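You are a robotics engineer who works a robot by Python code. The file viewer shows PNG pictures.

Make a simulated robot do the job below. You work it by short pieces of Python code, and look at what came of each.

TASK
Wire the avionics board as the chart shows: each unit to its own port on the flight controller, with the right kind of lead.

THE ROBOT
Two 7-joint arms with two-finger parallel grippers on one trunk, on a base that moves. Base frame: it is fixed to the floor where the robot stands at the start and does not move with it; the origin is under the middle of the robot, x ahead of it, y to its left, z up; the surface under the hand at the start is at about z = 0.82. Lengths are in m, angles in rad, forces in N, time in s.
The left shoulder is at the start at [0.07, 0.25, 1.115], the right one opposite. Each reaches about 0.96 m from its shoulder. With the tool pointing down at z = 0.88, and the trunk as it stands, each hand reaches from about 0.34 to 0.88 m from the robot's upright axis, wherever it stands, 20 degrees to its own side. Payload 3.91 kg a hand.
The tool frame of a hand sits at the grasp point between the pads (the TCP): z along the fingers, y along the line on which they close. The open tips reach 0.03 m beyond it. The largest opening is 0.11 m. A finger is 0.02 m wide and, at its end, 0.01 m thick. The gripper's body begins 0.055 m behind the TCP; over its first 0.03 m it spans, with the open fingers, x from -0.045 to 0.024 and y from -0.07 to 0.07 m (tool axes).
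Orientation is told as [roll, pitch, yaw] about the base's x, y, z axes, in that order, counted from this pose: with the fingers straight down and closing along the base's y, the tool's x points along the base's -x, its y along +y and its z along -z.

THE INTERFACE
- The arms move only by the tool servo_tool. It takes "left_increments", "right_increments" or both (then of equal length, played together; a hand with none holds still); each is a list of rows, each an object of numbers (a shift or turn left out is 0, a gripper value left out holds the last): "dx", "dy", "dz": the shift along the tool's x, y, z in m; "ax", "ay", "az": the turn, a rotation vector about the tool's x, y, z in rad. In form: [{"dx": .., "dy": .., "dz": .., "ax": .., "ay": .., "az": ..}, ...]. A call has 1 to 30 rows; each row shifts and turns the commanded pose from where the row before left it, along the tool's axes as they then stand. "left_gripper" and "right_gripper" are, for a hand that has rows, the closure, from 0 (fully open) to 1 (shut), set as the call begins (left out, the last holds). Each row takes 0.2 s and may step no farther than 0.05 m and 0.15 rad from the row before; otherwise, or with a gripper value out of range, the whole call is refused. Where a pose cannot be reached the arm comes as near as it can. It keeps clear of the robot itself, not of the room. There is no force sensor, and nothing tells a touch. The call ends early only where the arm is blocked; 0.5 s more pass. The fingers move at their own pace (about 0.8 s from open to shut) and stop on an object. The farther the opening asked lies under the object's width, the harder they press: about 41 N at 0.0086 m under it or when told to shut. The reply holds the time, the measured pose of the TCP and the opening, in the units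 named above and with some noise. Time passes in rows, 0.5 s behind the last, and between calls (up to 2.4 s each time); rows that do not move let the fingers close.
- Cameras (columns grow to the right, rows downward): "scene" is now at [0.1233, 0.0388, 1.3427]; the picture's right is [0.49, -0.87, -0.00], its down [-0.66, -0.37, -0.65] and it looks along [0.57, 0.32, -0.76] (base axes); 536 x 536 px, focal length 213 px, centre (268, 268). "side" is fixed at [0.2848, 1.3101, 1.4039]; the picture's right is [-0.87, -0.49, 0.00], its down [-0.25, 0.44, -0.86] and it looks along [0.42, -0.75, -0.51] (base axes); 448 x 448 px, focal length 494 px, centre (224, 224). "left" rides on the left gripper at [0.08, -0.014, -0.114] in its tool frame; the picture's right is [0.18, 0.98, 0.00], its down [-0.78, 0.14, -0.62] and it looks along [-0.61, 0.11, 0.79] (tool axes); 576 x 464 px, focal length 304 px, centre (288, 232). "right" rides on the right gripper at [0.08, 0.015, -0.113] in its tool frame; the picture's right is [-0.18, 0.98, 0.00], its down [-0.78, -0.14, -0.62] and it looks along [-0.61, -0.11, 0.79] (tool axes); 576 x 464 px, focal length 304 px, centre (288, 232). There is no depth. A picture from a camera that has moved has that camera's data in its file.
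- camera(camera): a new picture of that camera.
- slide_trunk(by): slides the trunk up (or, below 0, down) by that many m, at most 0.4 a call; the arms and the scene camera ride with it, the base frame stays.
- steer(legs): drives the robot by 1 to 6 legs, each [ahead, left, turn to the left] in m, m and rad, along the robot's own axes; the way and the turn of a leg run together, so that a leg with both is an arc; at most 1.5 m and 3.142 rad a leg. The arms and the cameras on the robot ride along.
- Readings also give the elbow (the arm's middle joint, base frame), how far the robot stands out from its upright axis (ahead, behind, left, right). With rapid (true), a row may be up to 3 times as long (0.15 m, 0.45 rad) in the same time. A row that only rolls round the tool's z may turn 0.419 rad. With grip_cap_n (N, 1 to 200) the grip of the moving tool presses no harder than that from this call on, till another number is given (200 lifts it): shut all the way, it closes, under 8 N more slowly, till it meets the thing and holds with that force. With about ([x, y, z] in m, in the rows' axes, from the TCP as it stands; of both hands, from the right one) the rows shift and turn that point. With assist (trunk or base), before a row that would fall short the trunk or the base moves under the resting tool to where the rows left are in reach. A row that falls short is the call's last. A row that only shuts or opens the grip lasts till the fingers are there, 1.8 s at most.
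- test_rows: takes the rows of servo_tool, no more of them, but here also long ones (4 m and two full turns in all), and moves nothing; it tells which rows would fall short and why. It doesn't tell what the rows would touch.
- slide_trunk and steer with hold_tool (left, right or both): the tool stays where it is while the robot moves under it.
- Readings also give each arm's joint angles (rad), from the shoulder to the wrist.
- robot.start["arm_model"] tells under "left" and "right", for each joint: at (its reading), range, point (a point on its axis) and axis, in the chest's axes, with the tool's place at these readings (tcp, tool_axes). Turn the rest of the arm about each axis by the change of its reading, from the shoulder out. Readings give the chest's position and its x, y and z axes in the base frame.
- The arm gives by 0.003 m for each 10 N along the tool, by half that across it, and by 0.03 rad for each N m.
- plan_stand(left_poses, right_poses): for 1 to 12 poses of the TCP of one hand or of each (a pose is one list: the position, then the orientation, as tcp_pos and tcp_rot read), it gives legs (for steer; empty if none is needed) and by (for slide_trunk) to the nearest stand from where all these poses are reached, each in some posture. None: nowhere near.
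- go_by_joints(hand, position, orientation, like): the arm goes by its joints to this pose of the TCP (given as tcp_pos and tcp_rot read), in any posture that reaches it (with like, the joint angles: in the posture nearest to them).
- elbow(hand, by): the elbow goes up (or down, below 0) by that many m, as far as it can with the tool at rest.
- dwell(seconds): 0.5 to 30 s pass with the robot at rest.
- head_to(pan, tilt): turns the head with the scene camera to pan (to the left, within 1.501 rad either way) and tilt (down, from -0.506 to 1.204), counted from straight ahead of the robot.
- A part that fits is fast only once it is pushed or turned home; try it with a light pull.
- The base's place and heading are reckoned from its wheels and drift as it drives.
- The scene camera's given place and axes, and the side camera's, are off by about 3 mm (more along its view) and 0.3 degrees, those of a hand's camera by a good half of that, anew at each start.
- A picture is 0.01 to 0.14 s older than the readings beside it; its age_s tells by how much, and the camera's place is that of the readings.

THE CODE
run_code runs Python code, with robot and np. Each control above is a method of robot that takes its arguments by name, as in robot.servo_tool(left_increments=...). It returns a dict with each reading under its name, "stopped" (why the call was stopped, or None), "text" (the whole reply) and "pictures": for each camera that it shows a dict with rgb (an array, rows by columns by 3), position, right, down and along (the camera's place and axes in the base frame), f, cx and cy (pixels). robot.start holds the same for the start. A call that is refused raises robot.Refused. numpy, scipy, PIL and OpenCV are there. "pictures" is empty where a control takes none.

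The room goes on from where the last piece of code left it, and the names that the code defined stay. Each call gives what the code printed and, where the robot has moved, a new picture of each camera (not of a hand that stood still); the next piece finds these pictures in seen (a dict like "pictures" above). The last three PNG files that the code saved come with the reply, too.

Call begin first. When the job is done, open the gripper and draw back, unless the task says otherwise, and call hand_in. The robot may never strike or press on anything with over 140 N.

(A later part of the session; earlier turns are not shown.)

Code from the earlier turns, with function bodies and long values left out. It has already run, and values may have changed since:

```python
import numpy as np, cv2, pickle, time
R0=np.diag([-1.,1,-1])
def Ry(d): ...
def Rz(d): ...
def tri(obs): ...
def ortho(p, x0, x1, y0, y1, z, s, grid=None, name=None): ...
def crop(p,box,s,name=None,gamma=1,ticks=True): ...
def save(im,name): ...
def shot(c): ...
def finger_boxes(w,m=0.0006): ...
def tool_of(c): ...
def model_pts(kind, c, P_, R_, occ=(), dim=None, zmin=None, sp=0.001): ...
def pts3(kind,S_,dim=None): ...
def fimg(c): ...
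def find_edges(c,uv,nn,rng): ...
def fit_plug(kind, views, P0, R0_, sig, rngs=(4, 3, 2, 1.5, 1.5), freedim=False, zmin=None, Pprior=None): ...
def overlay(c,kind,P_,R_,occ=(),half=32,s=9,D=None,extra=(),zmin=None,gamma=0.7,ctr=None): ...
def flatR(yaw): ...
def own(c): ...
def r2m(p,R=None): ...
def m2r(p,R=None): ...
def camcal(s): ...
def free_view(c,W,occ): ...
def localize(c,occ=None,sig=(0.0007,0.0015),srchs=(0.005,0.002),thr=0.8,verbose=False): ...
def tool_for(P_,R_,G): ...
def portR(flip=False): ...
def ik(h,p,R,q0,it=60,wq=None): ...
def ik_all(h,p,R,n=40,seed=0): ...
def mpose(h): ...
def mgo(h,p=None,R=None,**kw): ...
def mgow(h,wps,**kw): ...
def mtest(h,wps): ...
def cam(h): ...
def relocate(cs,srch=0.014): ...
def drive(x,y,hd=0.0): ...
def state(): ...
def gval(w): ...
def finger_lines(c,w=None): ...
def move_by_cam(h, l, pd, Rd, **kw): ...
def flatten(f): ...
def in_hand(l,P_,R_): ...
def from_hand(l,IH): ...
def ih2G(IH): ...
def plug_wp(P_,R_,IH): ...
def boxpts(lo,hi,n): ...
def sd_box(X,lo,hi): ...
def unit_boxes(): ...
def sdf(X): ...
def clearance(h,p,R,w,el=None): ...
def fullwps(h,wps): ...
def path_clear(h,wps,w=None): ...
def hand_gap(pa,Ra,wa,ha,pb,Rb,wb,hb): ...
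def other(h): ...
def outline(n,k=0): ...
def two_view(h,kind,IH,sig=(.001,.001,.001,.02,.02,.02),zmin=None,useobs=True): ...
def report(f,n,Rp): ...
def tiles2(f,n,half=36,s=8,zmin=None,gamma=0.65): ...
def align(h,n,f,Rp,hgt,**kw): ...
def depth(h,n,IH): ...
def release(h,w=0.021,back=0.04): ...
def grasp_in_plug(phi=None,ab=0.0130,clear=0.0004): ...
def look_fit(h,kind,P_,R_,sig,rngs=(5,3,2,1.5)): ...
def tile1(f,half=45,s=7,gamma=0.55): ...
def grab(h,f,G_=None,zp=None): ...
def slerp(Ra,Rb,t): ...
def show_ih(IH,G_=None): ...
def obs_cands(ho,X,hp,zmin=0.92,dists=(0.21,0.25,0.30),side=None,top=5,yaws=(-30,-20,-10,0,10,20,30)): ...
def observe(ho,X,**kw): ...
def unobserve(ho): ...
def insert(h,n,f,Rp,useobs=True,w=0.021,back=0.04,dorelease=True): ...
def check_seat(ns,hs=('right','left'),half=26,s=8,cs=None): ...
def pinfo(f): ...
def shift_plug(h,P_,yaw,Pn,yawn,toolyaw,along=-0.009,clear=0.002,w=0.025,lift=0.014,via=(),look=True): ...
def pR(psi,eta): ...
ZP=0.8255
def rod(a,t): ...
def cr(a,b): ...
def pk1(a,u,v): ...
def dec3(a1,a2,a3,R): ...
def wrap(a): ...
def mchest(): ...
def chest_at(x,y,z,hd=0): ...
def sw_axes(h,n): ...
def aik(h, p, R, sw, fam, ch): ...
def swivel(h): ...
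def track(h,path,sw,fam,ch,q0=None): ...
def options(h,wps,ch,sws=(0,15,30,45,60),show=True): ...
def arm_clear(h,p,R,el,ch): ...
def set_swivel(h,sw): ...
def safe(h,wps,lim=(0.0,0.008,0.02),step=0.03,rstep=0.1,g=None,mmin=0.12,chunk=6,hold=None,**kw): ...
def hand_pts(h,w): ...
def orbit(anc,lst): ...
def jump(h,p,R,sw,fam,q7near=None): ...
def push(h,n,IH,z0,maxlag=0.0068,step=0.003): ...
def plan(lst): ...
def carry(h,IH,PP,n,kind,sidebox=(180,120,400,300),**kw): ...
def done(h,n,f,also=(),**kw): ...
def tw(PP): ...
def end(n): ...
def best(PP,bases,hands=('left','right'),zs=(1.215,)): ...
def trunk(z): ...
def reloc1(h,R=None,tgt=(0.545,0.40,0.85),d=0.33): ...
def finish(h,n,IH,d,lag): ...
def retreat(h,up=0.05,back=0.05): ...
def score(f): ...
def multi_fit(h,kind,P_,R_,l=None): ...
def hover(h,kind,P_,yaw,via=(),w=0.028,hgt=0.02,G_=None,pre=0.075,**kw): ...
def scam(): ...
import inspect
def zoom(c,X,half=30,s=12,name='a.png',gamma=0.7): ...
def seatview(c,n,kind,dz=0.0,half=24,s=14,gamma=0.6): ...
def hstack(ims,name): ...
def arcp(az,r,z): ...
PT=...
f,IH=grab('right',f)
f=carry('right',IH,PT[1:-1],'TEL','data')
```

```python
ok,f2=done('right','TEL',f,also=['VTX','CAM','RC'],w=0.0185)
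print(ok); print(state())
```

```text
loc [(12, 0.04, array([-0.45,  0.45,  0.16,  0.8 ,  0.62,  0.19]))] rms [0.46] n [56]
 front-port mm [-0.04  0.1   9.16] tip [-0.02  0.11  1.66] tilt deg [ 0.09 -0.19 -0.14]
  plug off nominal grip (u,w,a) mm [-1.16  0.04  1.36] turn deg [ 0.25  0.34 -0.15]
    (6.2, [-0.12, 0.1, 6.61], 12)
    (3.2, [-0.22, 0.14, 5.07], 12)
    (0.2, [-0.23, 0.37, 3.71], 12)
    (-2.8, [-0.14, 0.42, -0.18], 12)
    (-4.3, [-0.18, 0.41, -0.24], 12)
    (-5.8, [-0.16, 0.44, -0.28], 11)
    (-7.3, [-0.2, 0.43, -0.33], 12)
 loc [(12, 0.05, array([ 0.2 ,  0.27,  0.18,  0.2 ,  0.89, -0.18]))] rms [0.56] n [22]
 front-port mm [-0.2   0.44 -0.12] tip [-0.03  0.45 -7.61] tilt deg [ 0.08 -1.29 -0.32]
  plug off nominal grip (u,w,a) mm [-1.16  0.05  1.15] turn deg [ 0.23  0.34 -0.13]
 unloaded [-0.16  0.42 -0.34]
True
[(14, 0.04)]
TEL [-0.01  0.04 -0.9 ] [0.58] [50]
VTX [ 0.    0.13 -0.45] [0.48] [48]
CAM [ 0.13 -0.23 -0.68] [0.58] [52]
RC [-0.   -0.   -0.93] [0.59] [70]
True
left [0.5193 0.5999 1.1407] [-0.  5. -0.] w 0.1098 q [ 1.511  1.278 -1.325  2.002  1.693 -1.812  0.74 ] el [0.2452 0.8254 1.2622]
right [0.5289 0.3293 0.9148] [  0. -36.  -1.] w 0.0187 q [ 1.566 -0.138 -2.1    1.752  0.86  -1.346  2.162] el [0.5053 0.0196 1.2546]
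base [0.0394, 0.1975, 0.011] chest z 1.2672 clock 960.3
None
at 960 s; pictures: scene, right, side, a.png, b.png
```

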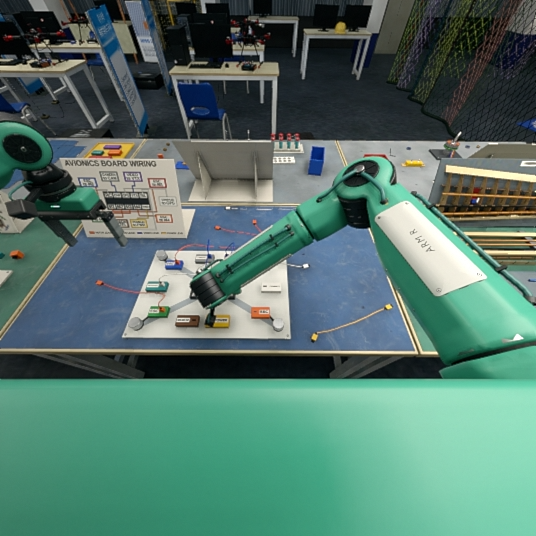

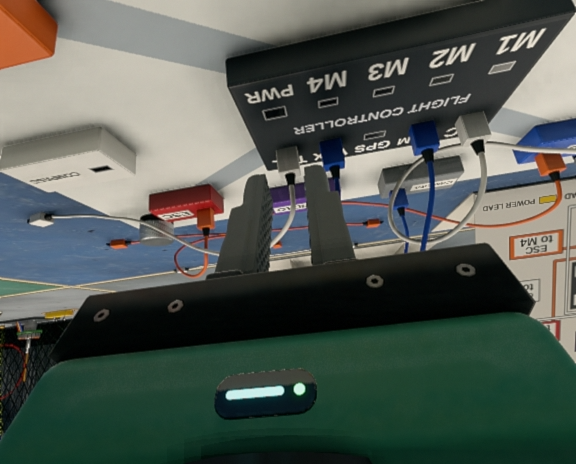

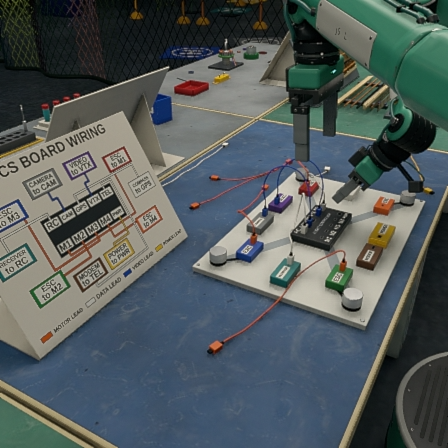

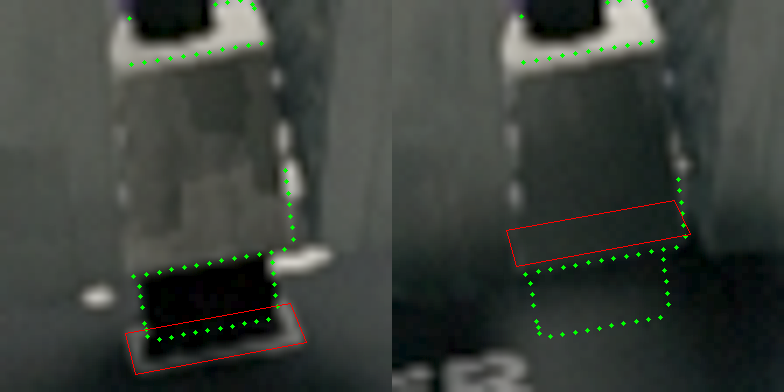

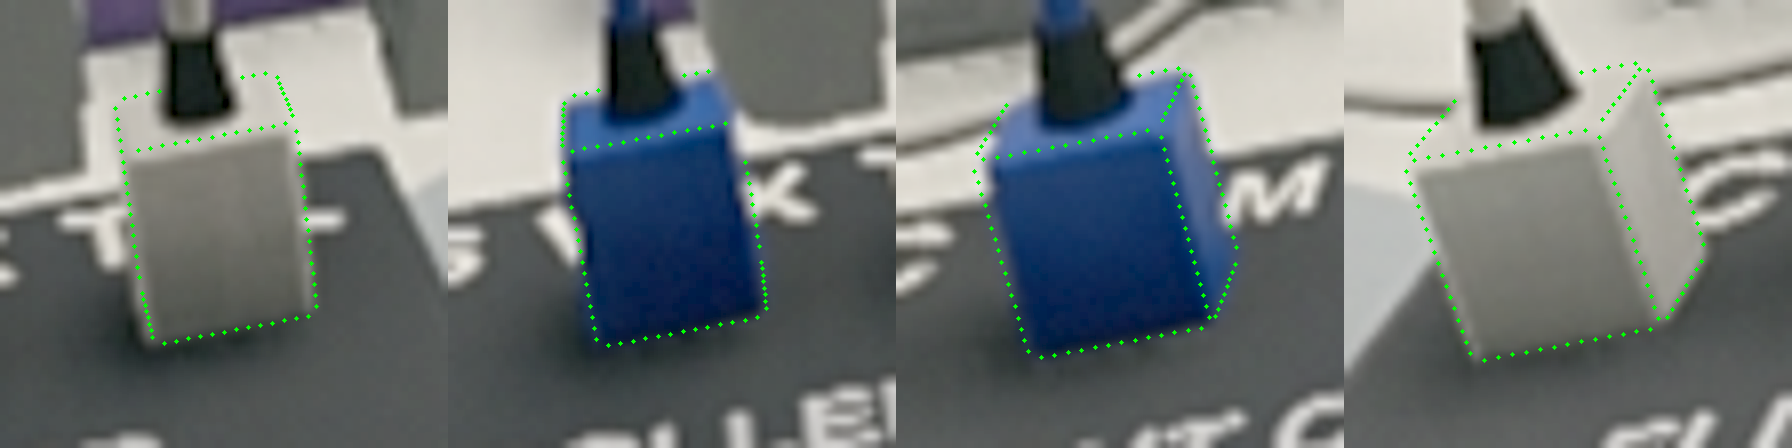

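```python
safe('right',[retreat('right',up=0.06,back=0.04),([0.52,0.25,1.08],Ry(-10)@R0),([0.66,0.08,1.12],Ry(-15)@R0)],g=0)
c=cam('right')
ortho(c,0.45,1.05,-0.25,0.5,0.825,1400,0.05,'a.png')
PF1=plan([([1.0,0.022,ZP],-90,0),([1.0,0.015,0.88],-90,5),([0.97,-0.2,0.92],-100,10),([0.85,-0.26,0.93],-125,20)])
best(PF1,[(0.2,0.15),(0.23,0.15),(0.26,0.15),(0.23,0.22),(0.26,0.22),(0.26,0.3)],hands=('right',),zs=(1.215,1.27))
```

```text
(0.26, 0.22) 1.215 right  | m 0.26 j2 fam 1 sw 30 q6 1.66 ez 1.11 n2 | m 0.26 j2 fam -1 sw 30 q6 1.66 ez 1.11 n2
(0.26, 0.3) 1.215 right  | m 0.29 j3 fam 1 sw 30 q6 1.61 ez 1.13 n2 | m 0.29 j3 fam -1 sw 30 q6 1.61 ez 1.13 n2
(0.26, 0.3) 1.27 right  | m 0.34 j3 fam 1 sw 30 q6 1.56 ez 1.14 n3 | m 0.34 j3 fam -1 sw 30 q6 1.56 ez 1.14 n3
at 966 s; pictures: scene, right, side, a.png
```

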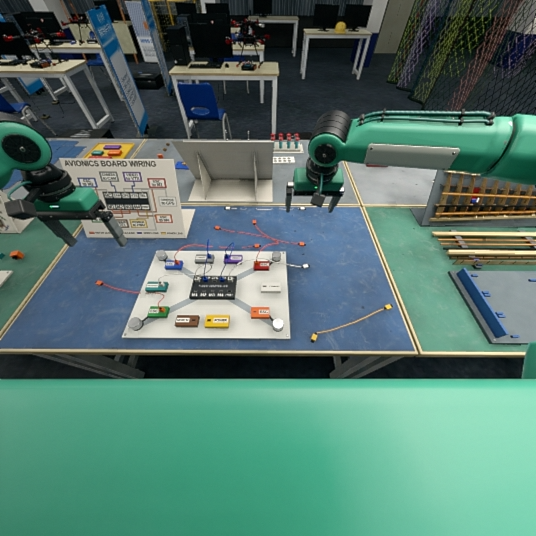

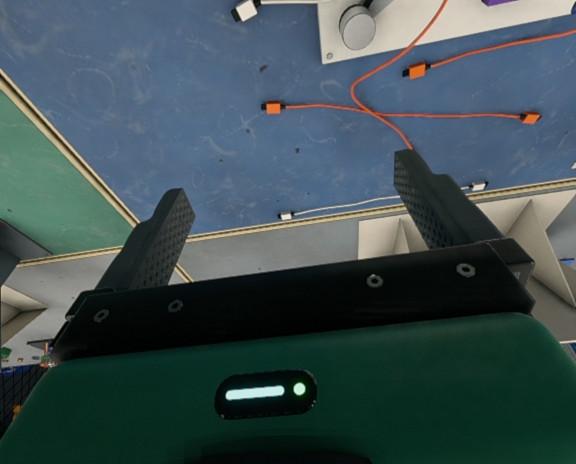

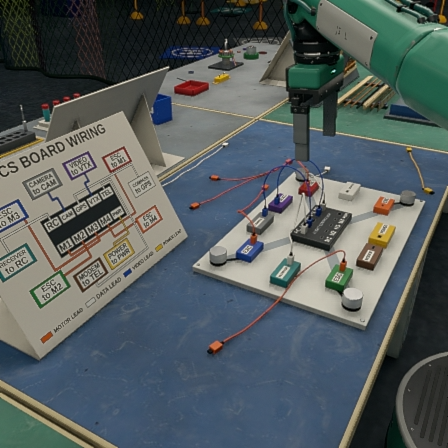

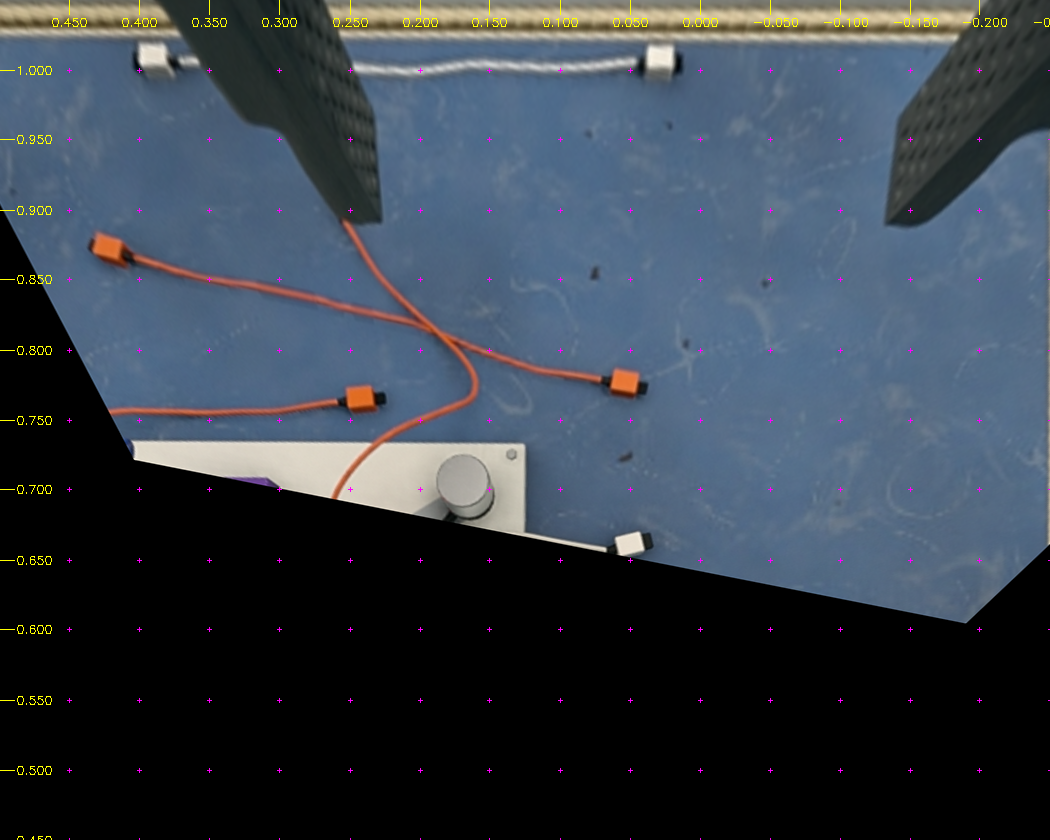

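```python
sc=scam(); crop(sc,(160,130,300,220),7,'a.png')
sd=shot('side'); crop(sd,(20,50,240,190),5,'b.png')
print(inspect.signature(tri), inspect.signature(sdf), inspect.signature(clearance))
for P_ in [(1.05,0.2,0.9),(1.05,0.1,0.9),(1.05,0.2,1.0),(1.05,0.0,0.9)]:
    print(P_,sdf(np.array([P_])))
```

```text
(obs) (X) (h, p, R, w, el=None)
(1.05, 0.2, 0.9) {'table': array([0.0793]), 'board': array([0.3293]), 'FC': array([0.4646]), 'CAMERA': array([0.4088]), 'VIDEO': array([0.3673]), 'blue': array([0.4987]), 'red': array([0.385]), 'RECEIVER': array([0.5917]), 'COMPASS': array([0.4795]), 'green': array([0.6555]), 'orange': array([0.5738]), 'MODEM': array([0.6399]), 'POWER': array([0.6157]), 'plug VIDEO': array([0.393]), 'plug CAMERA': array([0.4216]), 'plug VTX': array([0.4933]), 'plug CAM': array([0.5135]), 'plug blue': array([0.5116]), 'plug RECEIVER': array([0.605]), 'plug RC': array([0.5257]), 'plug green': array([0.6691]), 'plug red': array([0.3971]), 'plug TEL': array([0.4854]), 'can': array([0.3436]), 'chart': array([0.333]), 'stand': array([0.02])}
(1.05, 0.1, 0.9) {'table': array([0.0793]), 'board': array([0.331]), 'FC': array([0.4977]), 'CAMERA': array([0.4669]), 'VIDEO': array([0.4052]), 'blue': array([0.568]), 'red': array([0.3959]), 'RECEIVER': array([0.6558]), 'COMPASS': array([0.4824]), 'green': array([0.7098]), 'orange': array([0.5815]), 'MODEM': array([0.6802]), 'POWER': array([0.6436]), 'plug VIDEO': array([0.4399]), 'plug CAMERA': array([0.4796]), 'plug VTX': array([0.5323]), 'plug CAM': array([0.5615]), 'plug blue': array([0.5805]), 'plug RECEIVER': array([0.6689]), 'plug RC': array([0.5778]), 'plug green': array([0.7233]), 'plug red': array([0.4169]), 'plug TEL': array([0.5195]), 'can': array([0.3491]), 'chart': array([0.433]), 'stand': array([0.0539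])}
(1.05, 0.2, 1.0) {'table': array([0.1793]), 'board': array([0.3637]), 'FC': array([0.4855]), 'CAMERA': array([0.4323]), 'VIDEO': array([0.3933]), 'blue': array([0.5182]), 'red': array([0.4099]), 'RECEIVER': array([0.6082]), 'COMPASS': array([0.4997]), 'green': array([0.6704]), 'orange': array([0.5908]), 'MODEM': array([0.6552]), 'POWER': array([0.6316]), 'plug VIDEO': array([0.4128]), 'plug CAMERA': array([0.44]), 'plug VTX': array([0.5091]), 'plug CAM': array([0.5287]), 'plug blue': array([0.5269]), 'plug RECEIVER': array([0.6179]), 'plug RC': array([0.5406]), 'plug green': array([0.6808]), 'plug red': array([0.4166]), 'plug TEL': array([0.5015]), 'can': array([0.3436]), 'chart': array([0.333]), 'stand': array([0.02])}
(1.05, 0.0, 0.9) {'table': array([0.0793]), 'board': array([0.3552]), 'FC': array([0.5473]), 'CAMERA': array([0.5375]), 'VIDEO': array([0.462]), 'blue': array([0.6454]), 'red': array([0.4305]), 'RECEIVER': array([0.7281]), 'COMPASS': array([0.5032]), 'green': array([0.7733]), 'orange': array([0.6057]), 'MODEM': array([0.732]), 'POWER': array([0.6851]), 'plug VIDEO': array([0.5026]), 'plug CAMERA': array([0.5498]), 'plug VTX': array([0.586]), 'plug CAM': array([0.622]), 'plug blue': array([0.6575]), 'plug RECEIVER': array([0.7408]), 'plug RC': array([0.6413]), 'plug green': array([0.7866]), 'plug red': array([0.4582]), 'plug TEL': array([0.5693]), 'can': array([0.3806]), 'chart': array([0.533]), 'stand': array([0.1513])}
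at 966 s; pictures: a.png, b.png
```

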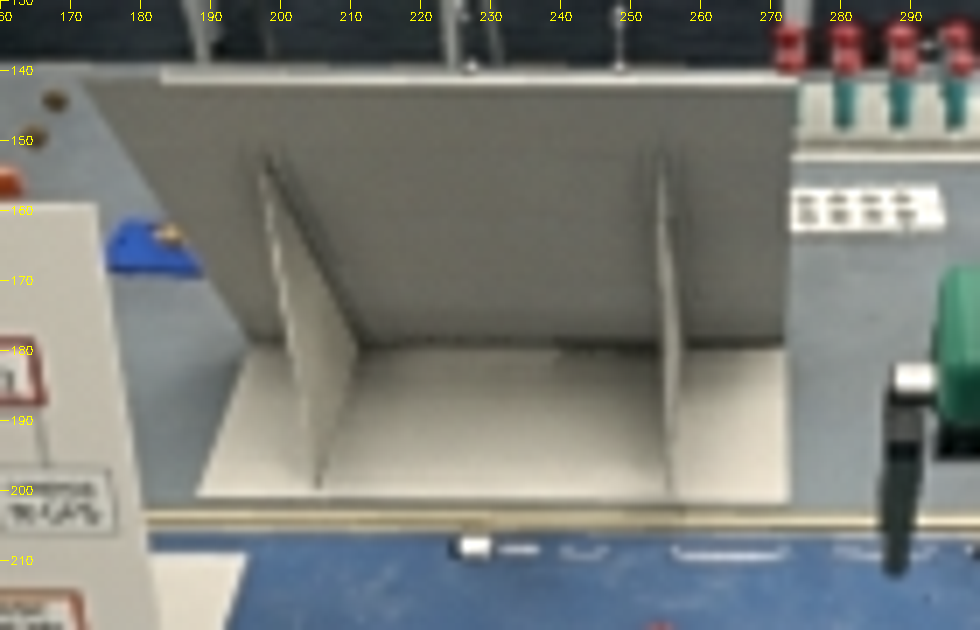

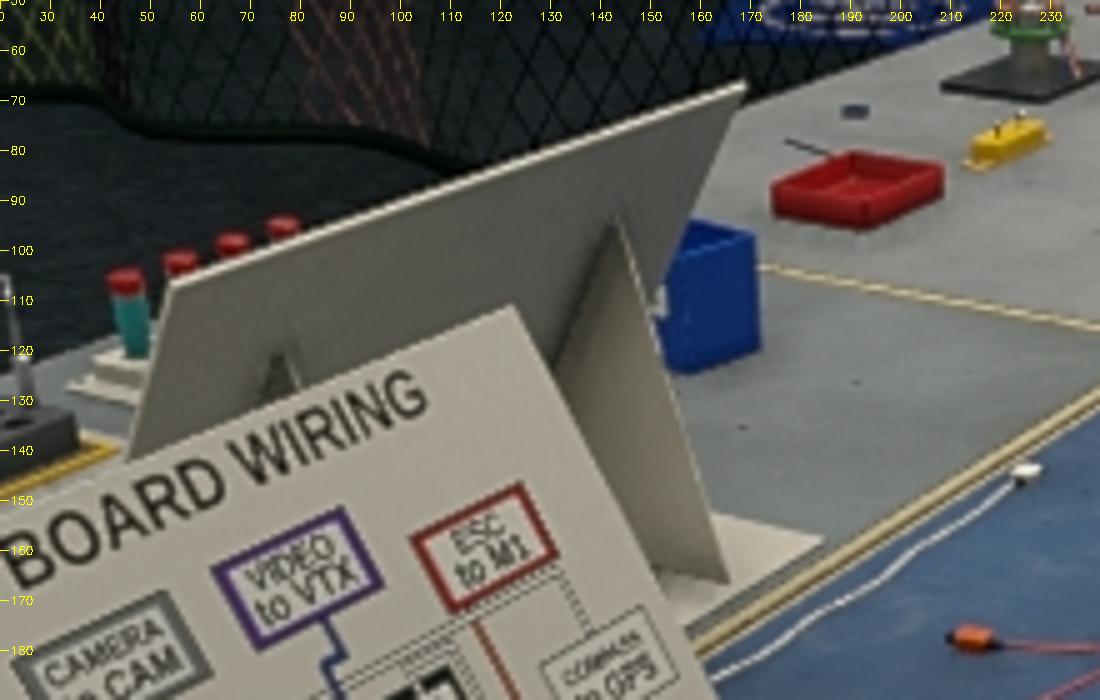

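```python
def tri2(obs):
    A=np.zeros((3,3));b=np.zeros(3)
    for c,u,v in obs:
        d=np.array(c['along'])+np.array(c['right'])*(u-c['cx'])/c['f']+np.array(c['down'])*(v-c['cy'])/c['f']; d/=np.linalg.norm(d)
        M=np.eye(3)-np.outer(d,d); A+=M; b+=M@np.array(c['position'])
    return np.linalg.solve(A,b)
for a,b in [((274,141),(169,67)),((272.5,201),(184,158)),((172,141),(54,106)),((254.5,151),(143,94)),((256,200),(166,166))]:
    print(np.round(tri2([(sc,*a),(sd,*b)]),3))
```

```text
[1.089 0.174 1.088]
[1.05  0.175 0.828]
[1.096 0.588 1.086]
[1.121 0.256 1.031]
[1.057 0.257 0.83 ]
at 966 s; pictures: none, as the robot has not moved
```

```python
def tractrix(path,free,L):
    free=np.array(free,float); out=[]
    for a,b in zip(path[:-1],path[1:]):
        for t in np.linspace(0,1,50):
            p=np.array(a)*(1-t)+np.array(b)*t
            Lh=np.sqrt(max(L**2-(p[2]-0.825)**2,1e-6))
            d=free-p[:2]; n=np.linalg.norm(d)
            if n>Lh: free=p[:2]+d/n*Lh
        out.append((np.round(b,3),np.round(free,3),round(float(np.degrees(np.arctan2(d[1],d[0]))))))
    return out
path=[(1.0,0.04,0.825),(0.98,-0.18,0.92),(0.87,-0.25,0.93),(0.65,-0.25,0.93),(0.48,-0.17,0.93),(0.47,-0.02,0.95),(0.54,0.17,0.96),(0.555,0.208,0.93)]
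for o in tractrix(path,(1.0,0.37),0.33): print(o)
PF2=plan([([0.63,-0.26,0.93],-125,20),([0.47,-0.18,0.93],-160,45),([0.47,-0.02,0.95],-180,70),([0.54,0.17,0.94],-180,90),([0.555,0.208,0.91],-180,90)])+end('COMPASS')
best(PF2,[(0.04,0.3),(0.0,0.3),(0.04,0.2),(0.0,0.2),(0.04,0.25)],hands=('right',),zs=(1.27,))
```

```text
(array([ 0.98, -0.18,  0.92]), array([0.994, 0.136]), 87)
(array([ 0.87, -0.25,  0.93]), array([0.975, 0.045]), 70)
(array([ 0.65, -0.25,  0.93]), array([ 0.894, -0.055]), 39)
(array([ 0.48, -0.17,  0.93]), array([ 0.785, -0.102]), 13)
(array([ 0.47, -0.02,  0.95]), array([ 0.765, -0.099]), -15)
(array([0.54, 0.17, 0.96]), array([ 0.728, -0.065]), -51)
(array([0.555, 0.208, 0.93 ]), array([ 0.722, -0.057]), -58)
(0.04, 0.3) 1.27 right  | m 0.12 j4 fam -1 sw 0 q6 1.36 ez 1.14 n0
(0.0, 0.3) 1.27 right  | m 0.23 j4 fam -1 sw 15 q6 1.12 ez 1.21 n2
(0.04, 0.2) 1.27 right  | m 0.12 j4 fam -1 sw 15 q6 1.20 ez 1.21 n0
(0.0, 0.2) 1.27 right  | m 0.23 j6 fam -1 sw 15 q6 1.18 ez 1.21 n1
(0.04, 0.25) 1.27 right  | m 0.12 j4 fam -1 sw 15 q6 1.17 ez 1.21 n0
at 966 s; pictures: none, as the robot has not moved
```

```python
safe('left',[([0.47,0.42,1.16],Ry(5)@R0)])
safe('right',[([0.52,0.0,1.14],Ry(5)@R0)])
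drive(0.255,0.3)
print(state())
relocate([cam('left'),cam('right')])
options('right',tw(PF1),mchest())
```

```text
None [0.2587, 0.3026, 0.012]
left [0.6895 0.5199 1.1599] [-0.  5. -0.] w 0.1098 q [ 1.545  0.942 -1.299  2.222  1.796 -1.799  1.311] el [0.5817 0.8624 1.269 ]
right [0.7387 0.1043 1.1397] [-0.  5. -0.] w 0.1098 q [ 1.854  0.843 -1.742  2.08   1.829 -1.546  1.215] el [ 0.604  -0.2352  1.348 ]
base [0.2587, 0.3026, 0.012] chest z 1.2721 clock 973.8
None
(6, 0.03, array([-1.8 , -2.52, -0.4 ,  0.84,  3.23,  0.1 ]), ['CAMERA', 'VIDEO', 'blue'])
(0, 0, array([0., 0., 0.]), [])
WOFF {'d': array([-0.0005, -0.0078,  0.0001]), 'yaw': np.float64(-0.7228145653842651)}
   right margin 0.34 j3 fam 1 sw 30 |q6|min 1.55 elbow z 1.138 [ 1.26 -0.04 -2.18  0.45 -1.98  1.6   2.27] [ 1.68  0.83 -2.22  1.25 -1.64  1.57  2.59]
   right margin 0.34 j3 fam -1 sw 30 |q6|min 1.56 elbow z 1.138 [ 1.26 -0.04 -2.18  0.45  1.17 -1.6  -0.87] [ 1.68  0.83 -2.22  1.25  1.5  -1.57 -0.55]
   right margin 0.28 j6 fam 1 sw 15 |q6|min 1.65 elbow z 1.123 [ 1.21 -0.01 -1.92  0.45 -2.23  1.65  2.24] [ 1.48  0.9  -1.85  1.25 -1.85  1.73  2.57]
at 974 s; pictures: scene, right, left, side
```

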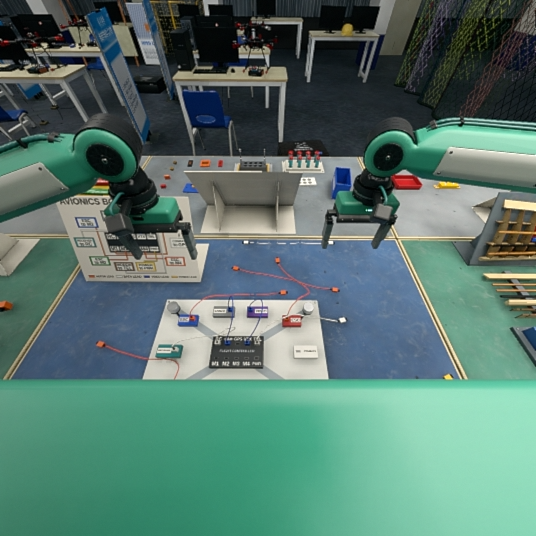

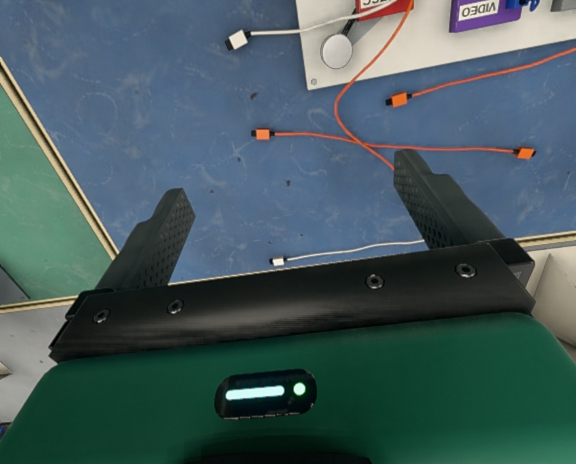

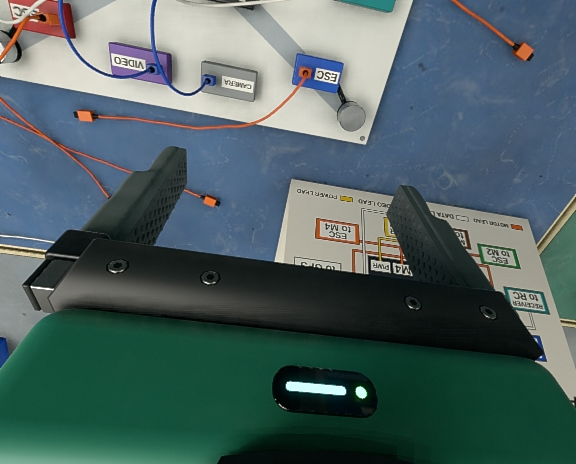

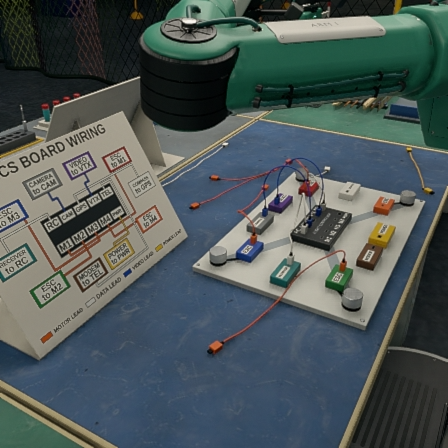

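```python
f=hover('right','data',np.array([1.003,0.022,ZP]),-90,via=[([0.85,0.05,1.06],Rz(50)@Ry(25)@R0),([0.96,0.06,0.97],Rz(90)@Ry(50)@R0)])
save(tile1(f,60,7),'a.png'); print(state(), swivel('right'))
```

```text
Traceback (most recent call last):
  File "code117", line 1, in <module>
    f=hover('right','data',np.array([1.003,0.022,ZP]),-90,via=[([0.85,0.05,1.06],Rz(50)@Ry(25)@R0),([0.96,0.06,0.97],Rz(90)@Ry(50)@R0)])
Stop: {'finger': (0.0444, 'stand'), 'body': (-0.0029, 'stand'), 'arm': (0.015, 'stand')}
at 974 s; pictures: scene, side
```

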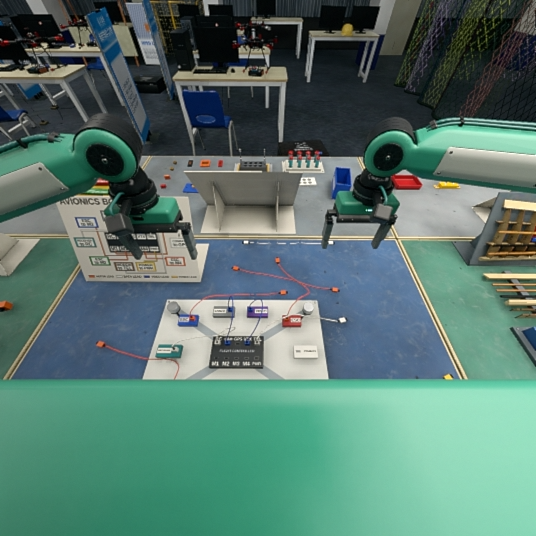

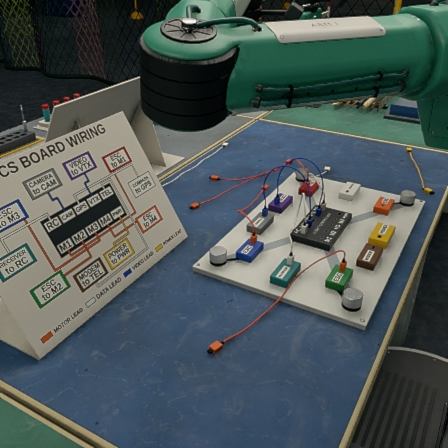

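```python
if 'sdf0' not in globals(): sdf0=sdf
def segd(P2,a,b):
    a=np.array(a);b=np.array(b);t=np.clip(((P2-a)@(b-a))/((b-a)@(b-a)),0,1); return np.linalg.norm(P2-(a+t[:,None]*(b-a)),axis=1)
def sdf(X):
    d=sdf0(X); X=np.atleast_2d(X); xz=X[:,[0,2]]
    dy=np.maximum(np.maximum(0.17-X[:,1],X[:,1]-0.595),0)
    panel=np.hypot(segd(xz,(1.085,1.09),(1.19,0.83)),dy)
    base=np.hypot(segd(xz,(1.045,0.828),(1.19,0.828)),dy)
    dy2=np.minimum(np.abs(X[:,1]-0.257),np.abs(X[:,1]-0.51))
    strut=np.hypot(np.minimum(segd(xz,(1.052,0.83),(1.116,1.03)),segd(xz,(1.09,0.83),(1.116,1.03))),dy2)
    d['stand']=np.minimum(np.minimum(panel,base),strut)-0.004
    return d
f=hover('right','data',np.array([1.003,0.022,ZP]),-90,via=[([0.85,0.05,1.06],Rz(50)@Ry(25)@R0),([0.96,0.06,0.97],Rz(90)@Ry(50)@R0)])
save(tile1(f,60,7),'a.png'); print(state(), swivel('right'))
```

```text
loc (0, 0) score 97 P [1.0028 0.0215 0.8257] yaw -90.1 pitch 0.5 roll 0.4 [0.25] [104]
left [0.6845 0.5191 1.1593] [-0.  5. -0.] w 0.1098 q [ 1.541  0.941 -1.281  2.222  1.803 -1.812  1.314] el [0.5801 0.8609 1.267 ]
right [1.0036 0.0536 0.8669] [ 0. 55. 90.] w 0.0285 q [ 1.332  0.005 -2.211  0.578  1.215 -1.632 -0.833] el [0.7151 0.0617 1.1581]
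base [0.2586, 0.3025, 0.012] chest z 1.2691 clock 985.7
None 32.43030082106199
at 986 s; pictures: scene, right, side, a.png
```

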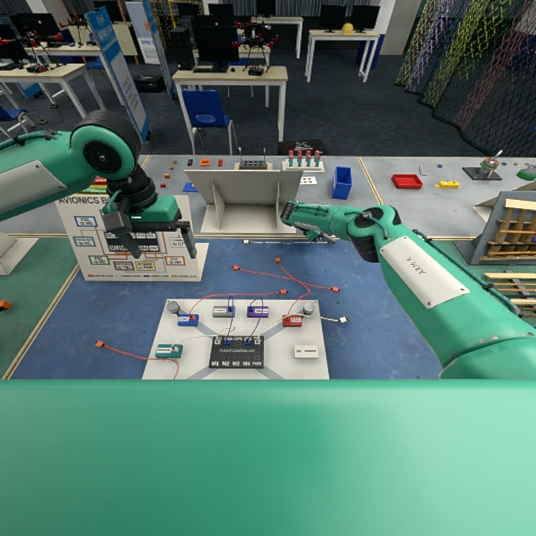

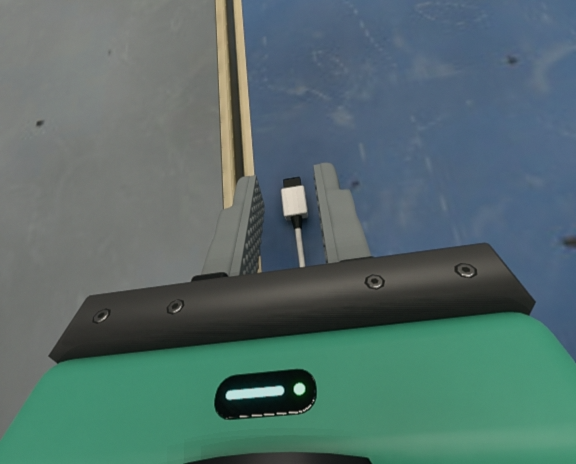

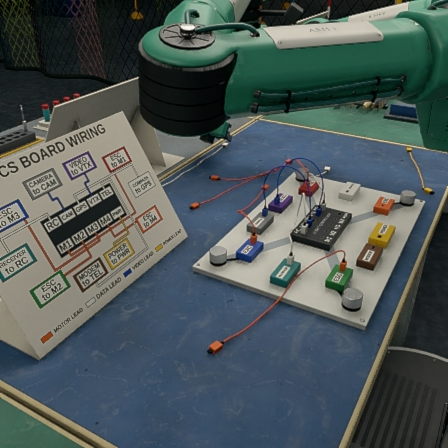

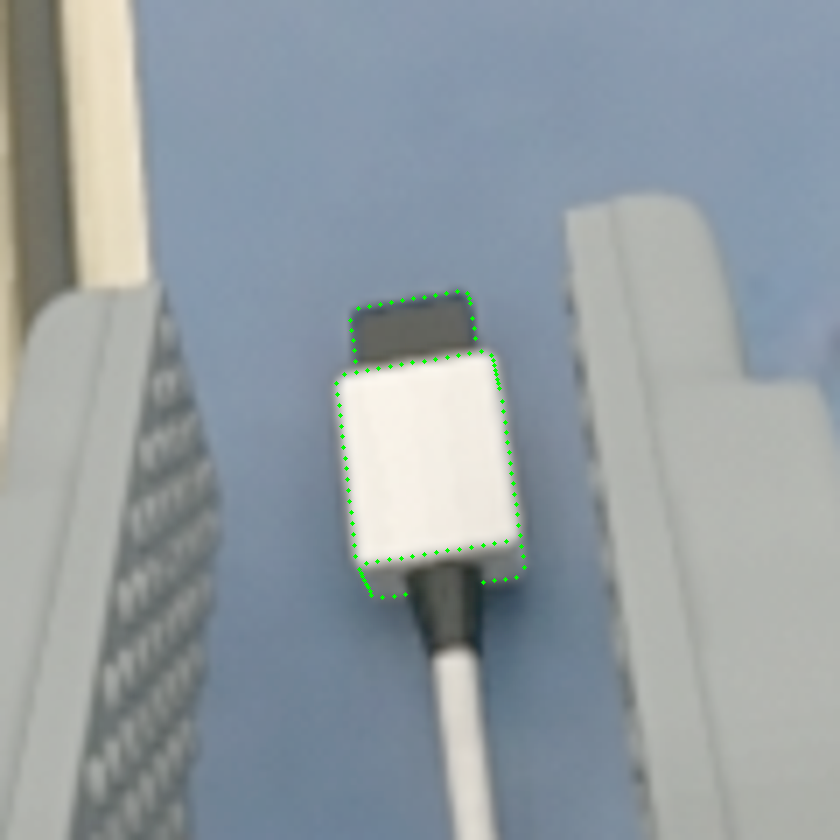

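```python
f,IH=grab('right',f)
PF1=plan([([1.0,0.022,ZP],-90,0),([0.995,0.01,0.87],-90,5),([0.97,-0.2,0.91],-100,10),([0.86,-0.26,0.93],-125,20)])
safe('right',[plug_wp(p,R,IH) for p,R in PF1[1:]],step=0.02)
sc=scam(); ortho(sc,0.55,1.1,-0.35,0.5,0.825,1200,0.05,'b.png'); print(state())
```

```text
loc (0, 0, array([0., 0., 0.])) P [1.0027 0.0209 0.8256] yaw -90.1 pitch 0.3 roll 0.2 [0.32] [103]
 at grasp off mm [-0.55  1.23  0.05]
 again [-0.32 -1.1  -0.29]
 width 0.0125
 loc (0, 0, array([0., 0., 0.])) P [1.002  0.0219 0.8256] yaw -90.1 pitch 0.5 roll 0.1 [0.37] [52]
  plug off nominal grip (u,w,a) mm [-0.4   0.16 -1.33] turn deg [-0.17  0.66 -0.1 ]
left [0.6864 0.5177 1.1595] [-0.  5. -0.] w 0.1098 q [ 1.545  0.942 -1.293  2.222  1.799 -1.803  1.311] el [0.5782 0.8625 1.2719]
right [ 0.8723 -0.2437  0.9649] [-0. 35. 55.] w 0.0125 q [ 1.588  0.866 -2.023  1.229  1.389 -1.665 -0.576] el [ 0.6008 -0.2449  1.268 ]
base [0.2586, 0.3026, 0.012] chest z 1.2717 clock 999.1
None
at 999 s; pictures: scene, right, side, a.png, b.png
```

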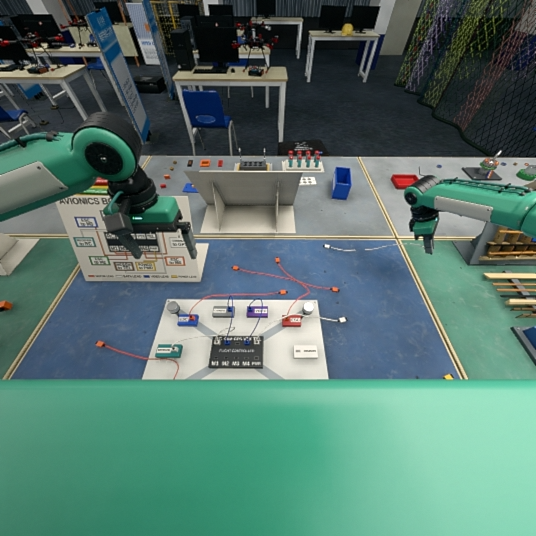

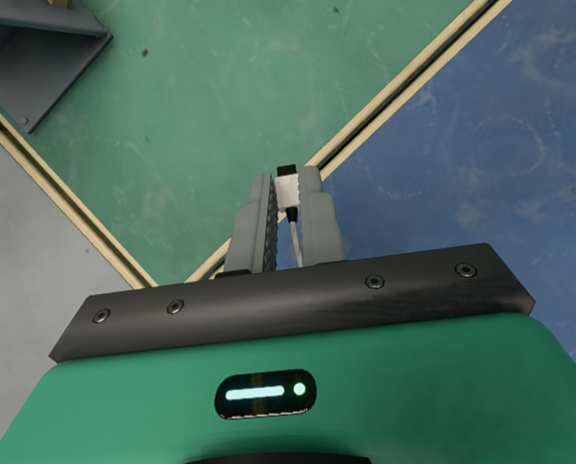

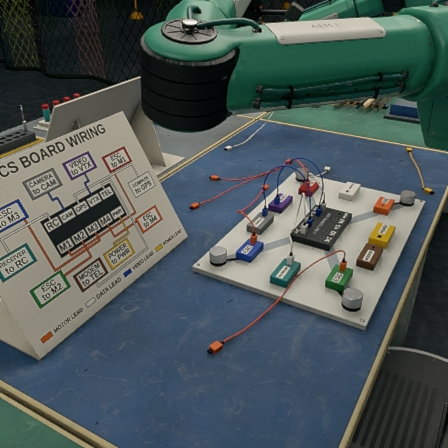

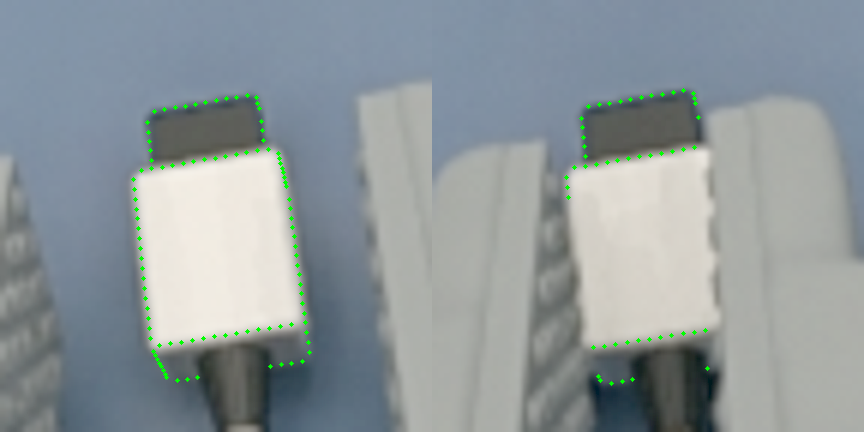

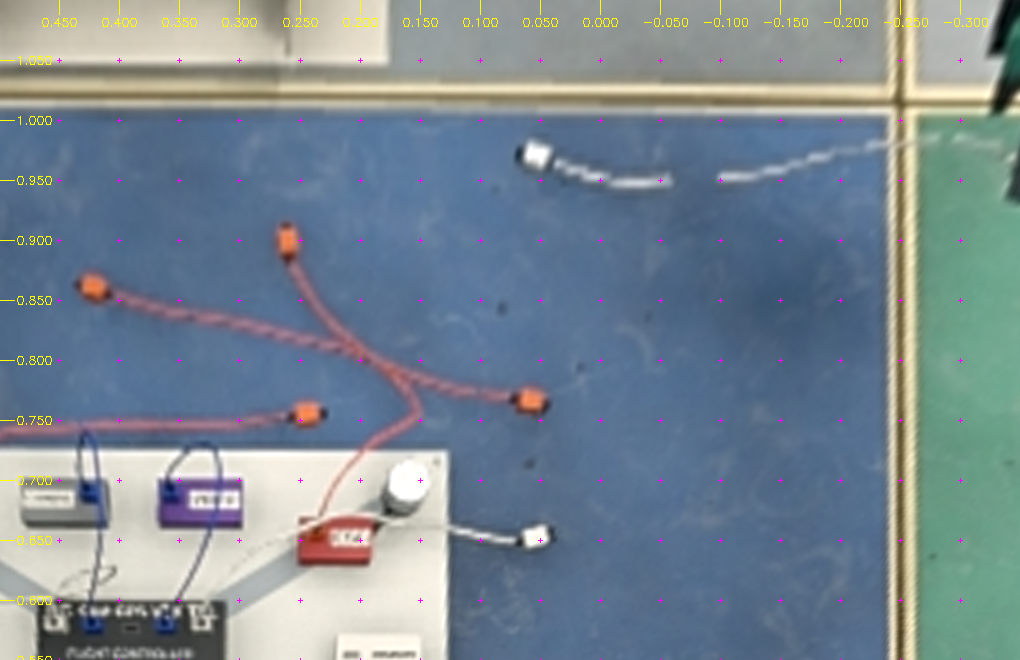

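```python
drive(0.0,0.3)
safe('left',[([0.50,0.56,1.14],Ry(5)@R0)])
relocate([cam('left')],srch=0.016)
print(state())
PF2=plan([([0.47,-0.18,0.93],-160,45),([0.47,-0.02,0.95],-180,70),([0.54,0.17,0.94],-180,90),([0.555,0.208,0.91],-180,90)])+end('COMPASS')
safe('right',[plug_wp(p,R,IH) for p,R in PF2[:2]],step=0.02)
sc=scam(); ortho(sc,0.35,1.05,-0.35,0.5,0.825,1200,0.05,'b.png'); print(state())
```

```text
None [0.0031, 0.2949, 0.019]
(20, 0.04, array([ 1.91, -0.19, -0.17, -0.07, -1.24, -2.07]), ['CAMERA', 'FC', 'MODEM', 'RECEIVER', 'blue', 'green', 'red'])
WOFF {'d': array([ 0.0016, -0.0083,  0.0001]), 'yaw': np.float64(-0.8412533528239164)}
left [0.5033 0.5598 1.1425] [-0.  5.  0.] w 0.1098 q [ 1.499  0.958 -1.309  2.011  1.696 -1.812  1.07 ] el [0.3165 0.8671 1.2577]
right [ 0.62   -0.2406  0.9662] [-0. 35. 55.] w 0.0125 q [ 1.588  0.866 -2.023  1.23   1.389 -1.663 -0.574] el [ 0.3489 -0.2422  1.2683]
base [0.0033, 0.2949, 0.019] chest z 1.2704 clock 1003.3
None
left [0.5045 0.5616 1.1405] [-0.  5.  0.] w 0.1098 q [ 1.496  0.956 -1.311  2.011  1.693 -1.808  1.068] el [0.3148 0.8639 1.2587]
right [ 0.4579 -0.018   0.9851] [ -0. -16.  -0.] w 0.0125 q [ 1.506  1.262 -1.84   2.304  1.068 -1.215  1.154] el [ 0.2149 -0.3254  1.2572]
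base [0.0033, 0.2949, 0.019] chest z 1.2731 clock 1007.8
None
at 1008 s; pictures: scene, right, left, side, b.png
```

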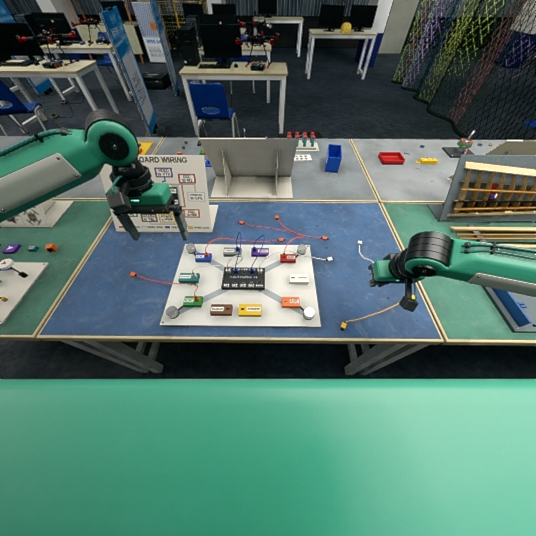

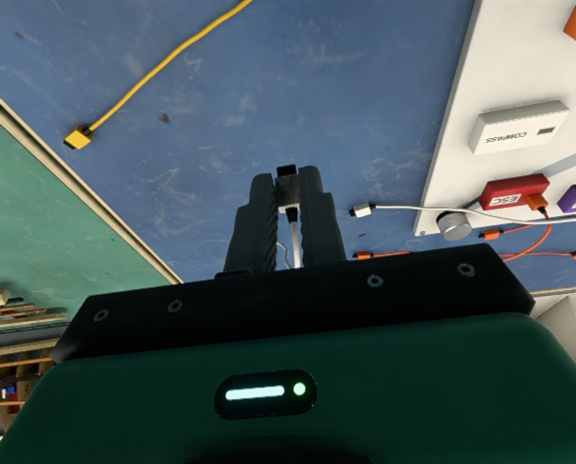

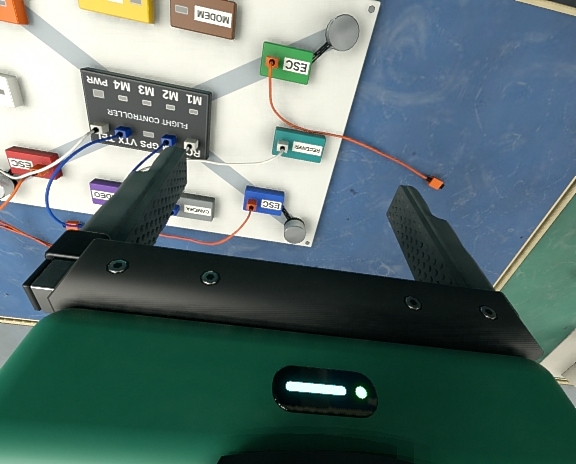

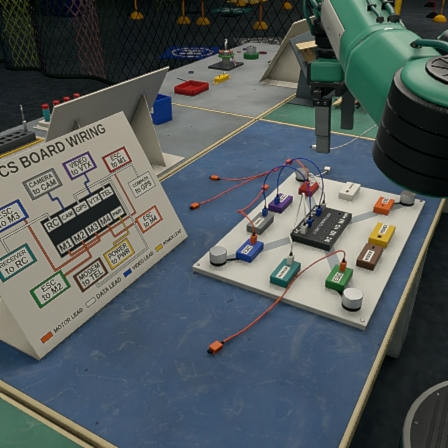

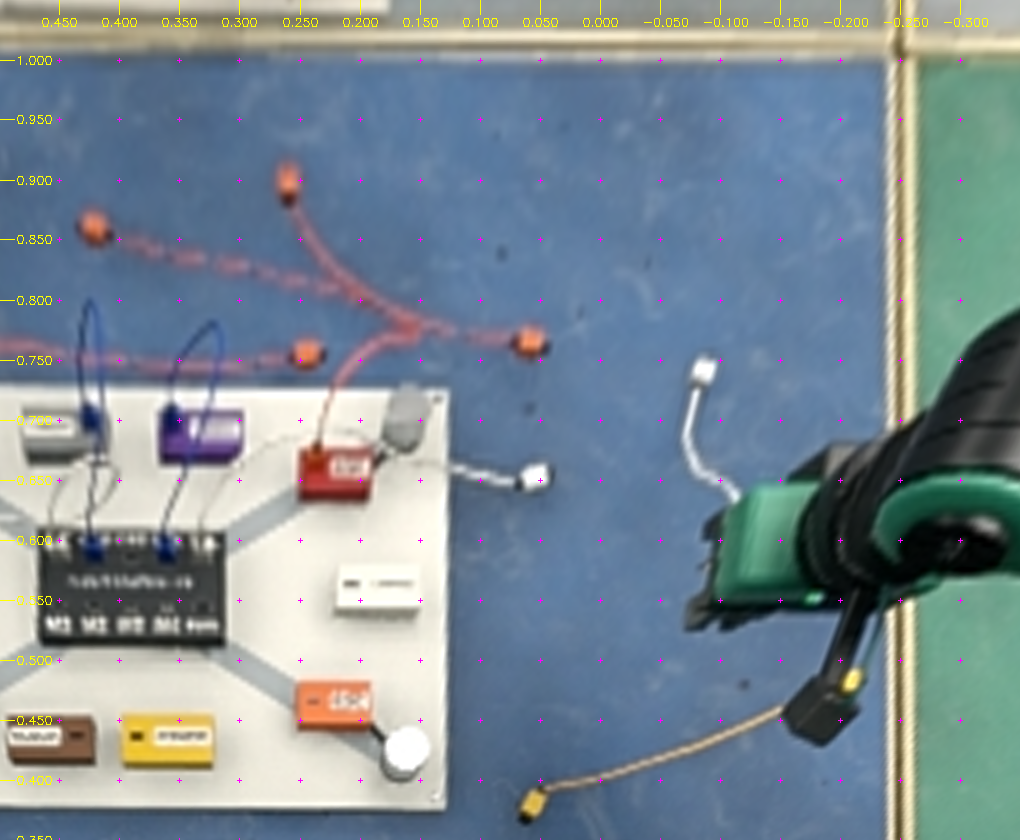

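```python
PF3=plan([([0.53,0.14,0.925],-180,90),([0.555,0.208,0.895],-180,90)])+end('COMPASS')
f=carry('right',IH,PF3[:-1],'COMPASS','data')
```

```text
left [0.5026 0.5613 1.1419] [-0.  5.  0.] w 0.1098 q [ 1.492  0.958 -1.312  2.014  1.688 -1.803  1.07 ] el [0.3167 0.864  1.2635]
right [0.5337 0.2099 0.902 ] [ -0. -36.  -0.] w 0.0125 q [ 1.253  0.555 -1.854  2.035  0.475 -1.375  1.74 ] el [ 0.4023 -0.1465  1.1605]
base [0.0033, 0.2949, 0.019] chest z 1.2749 clock 1014.8
 loc [(4, 0.1, array([-0.94,  0.05, -0.34, -0.11,  0.82,  0.77]))] rms [0.71] n [49]
 front-port mm [-0.71  2.31 19.75] tip [-0.54  2.28 12.26] tilt deg [-0.22 -1.32  0.16]
  plug off nominal grip (u,w,a) mm [-0.53  0.32 -1.68] turn deg [-0.14 -0.62 -0.1 ]
at 1015 s; pictures: scene, right, side, b.png
```

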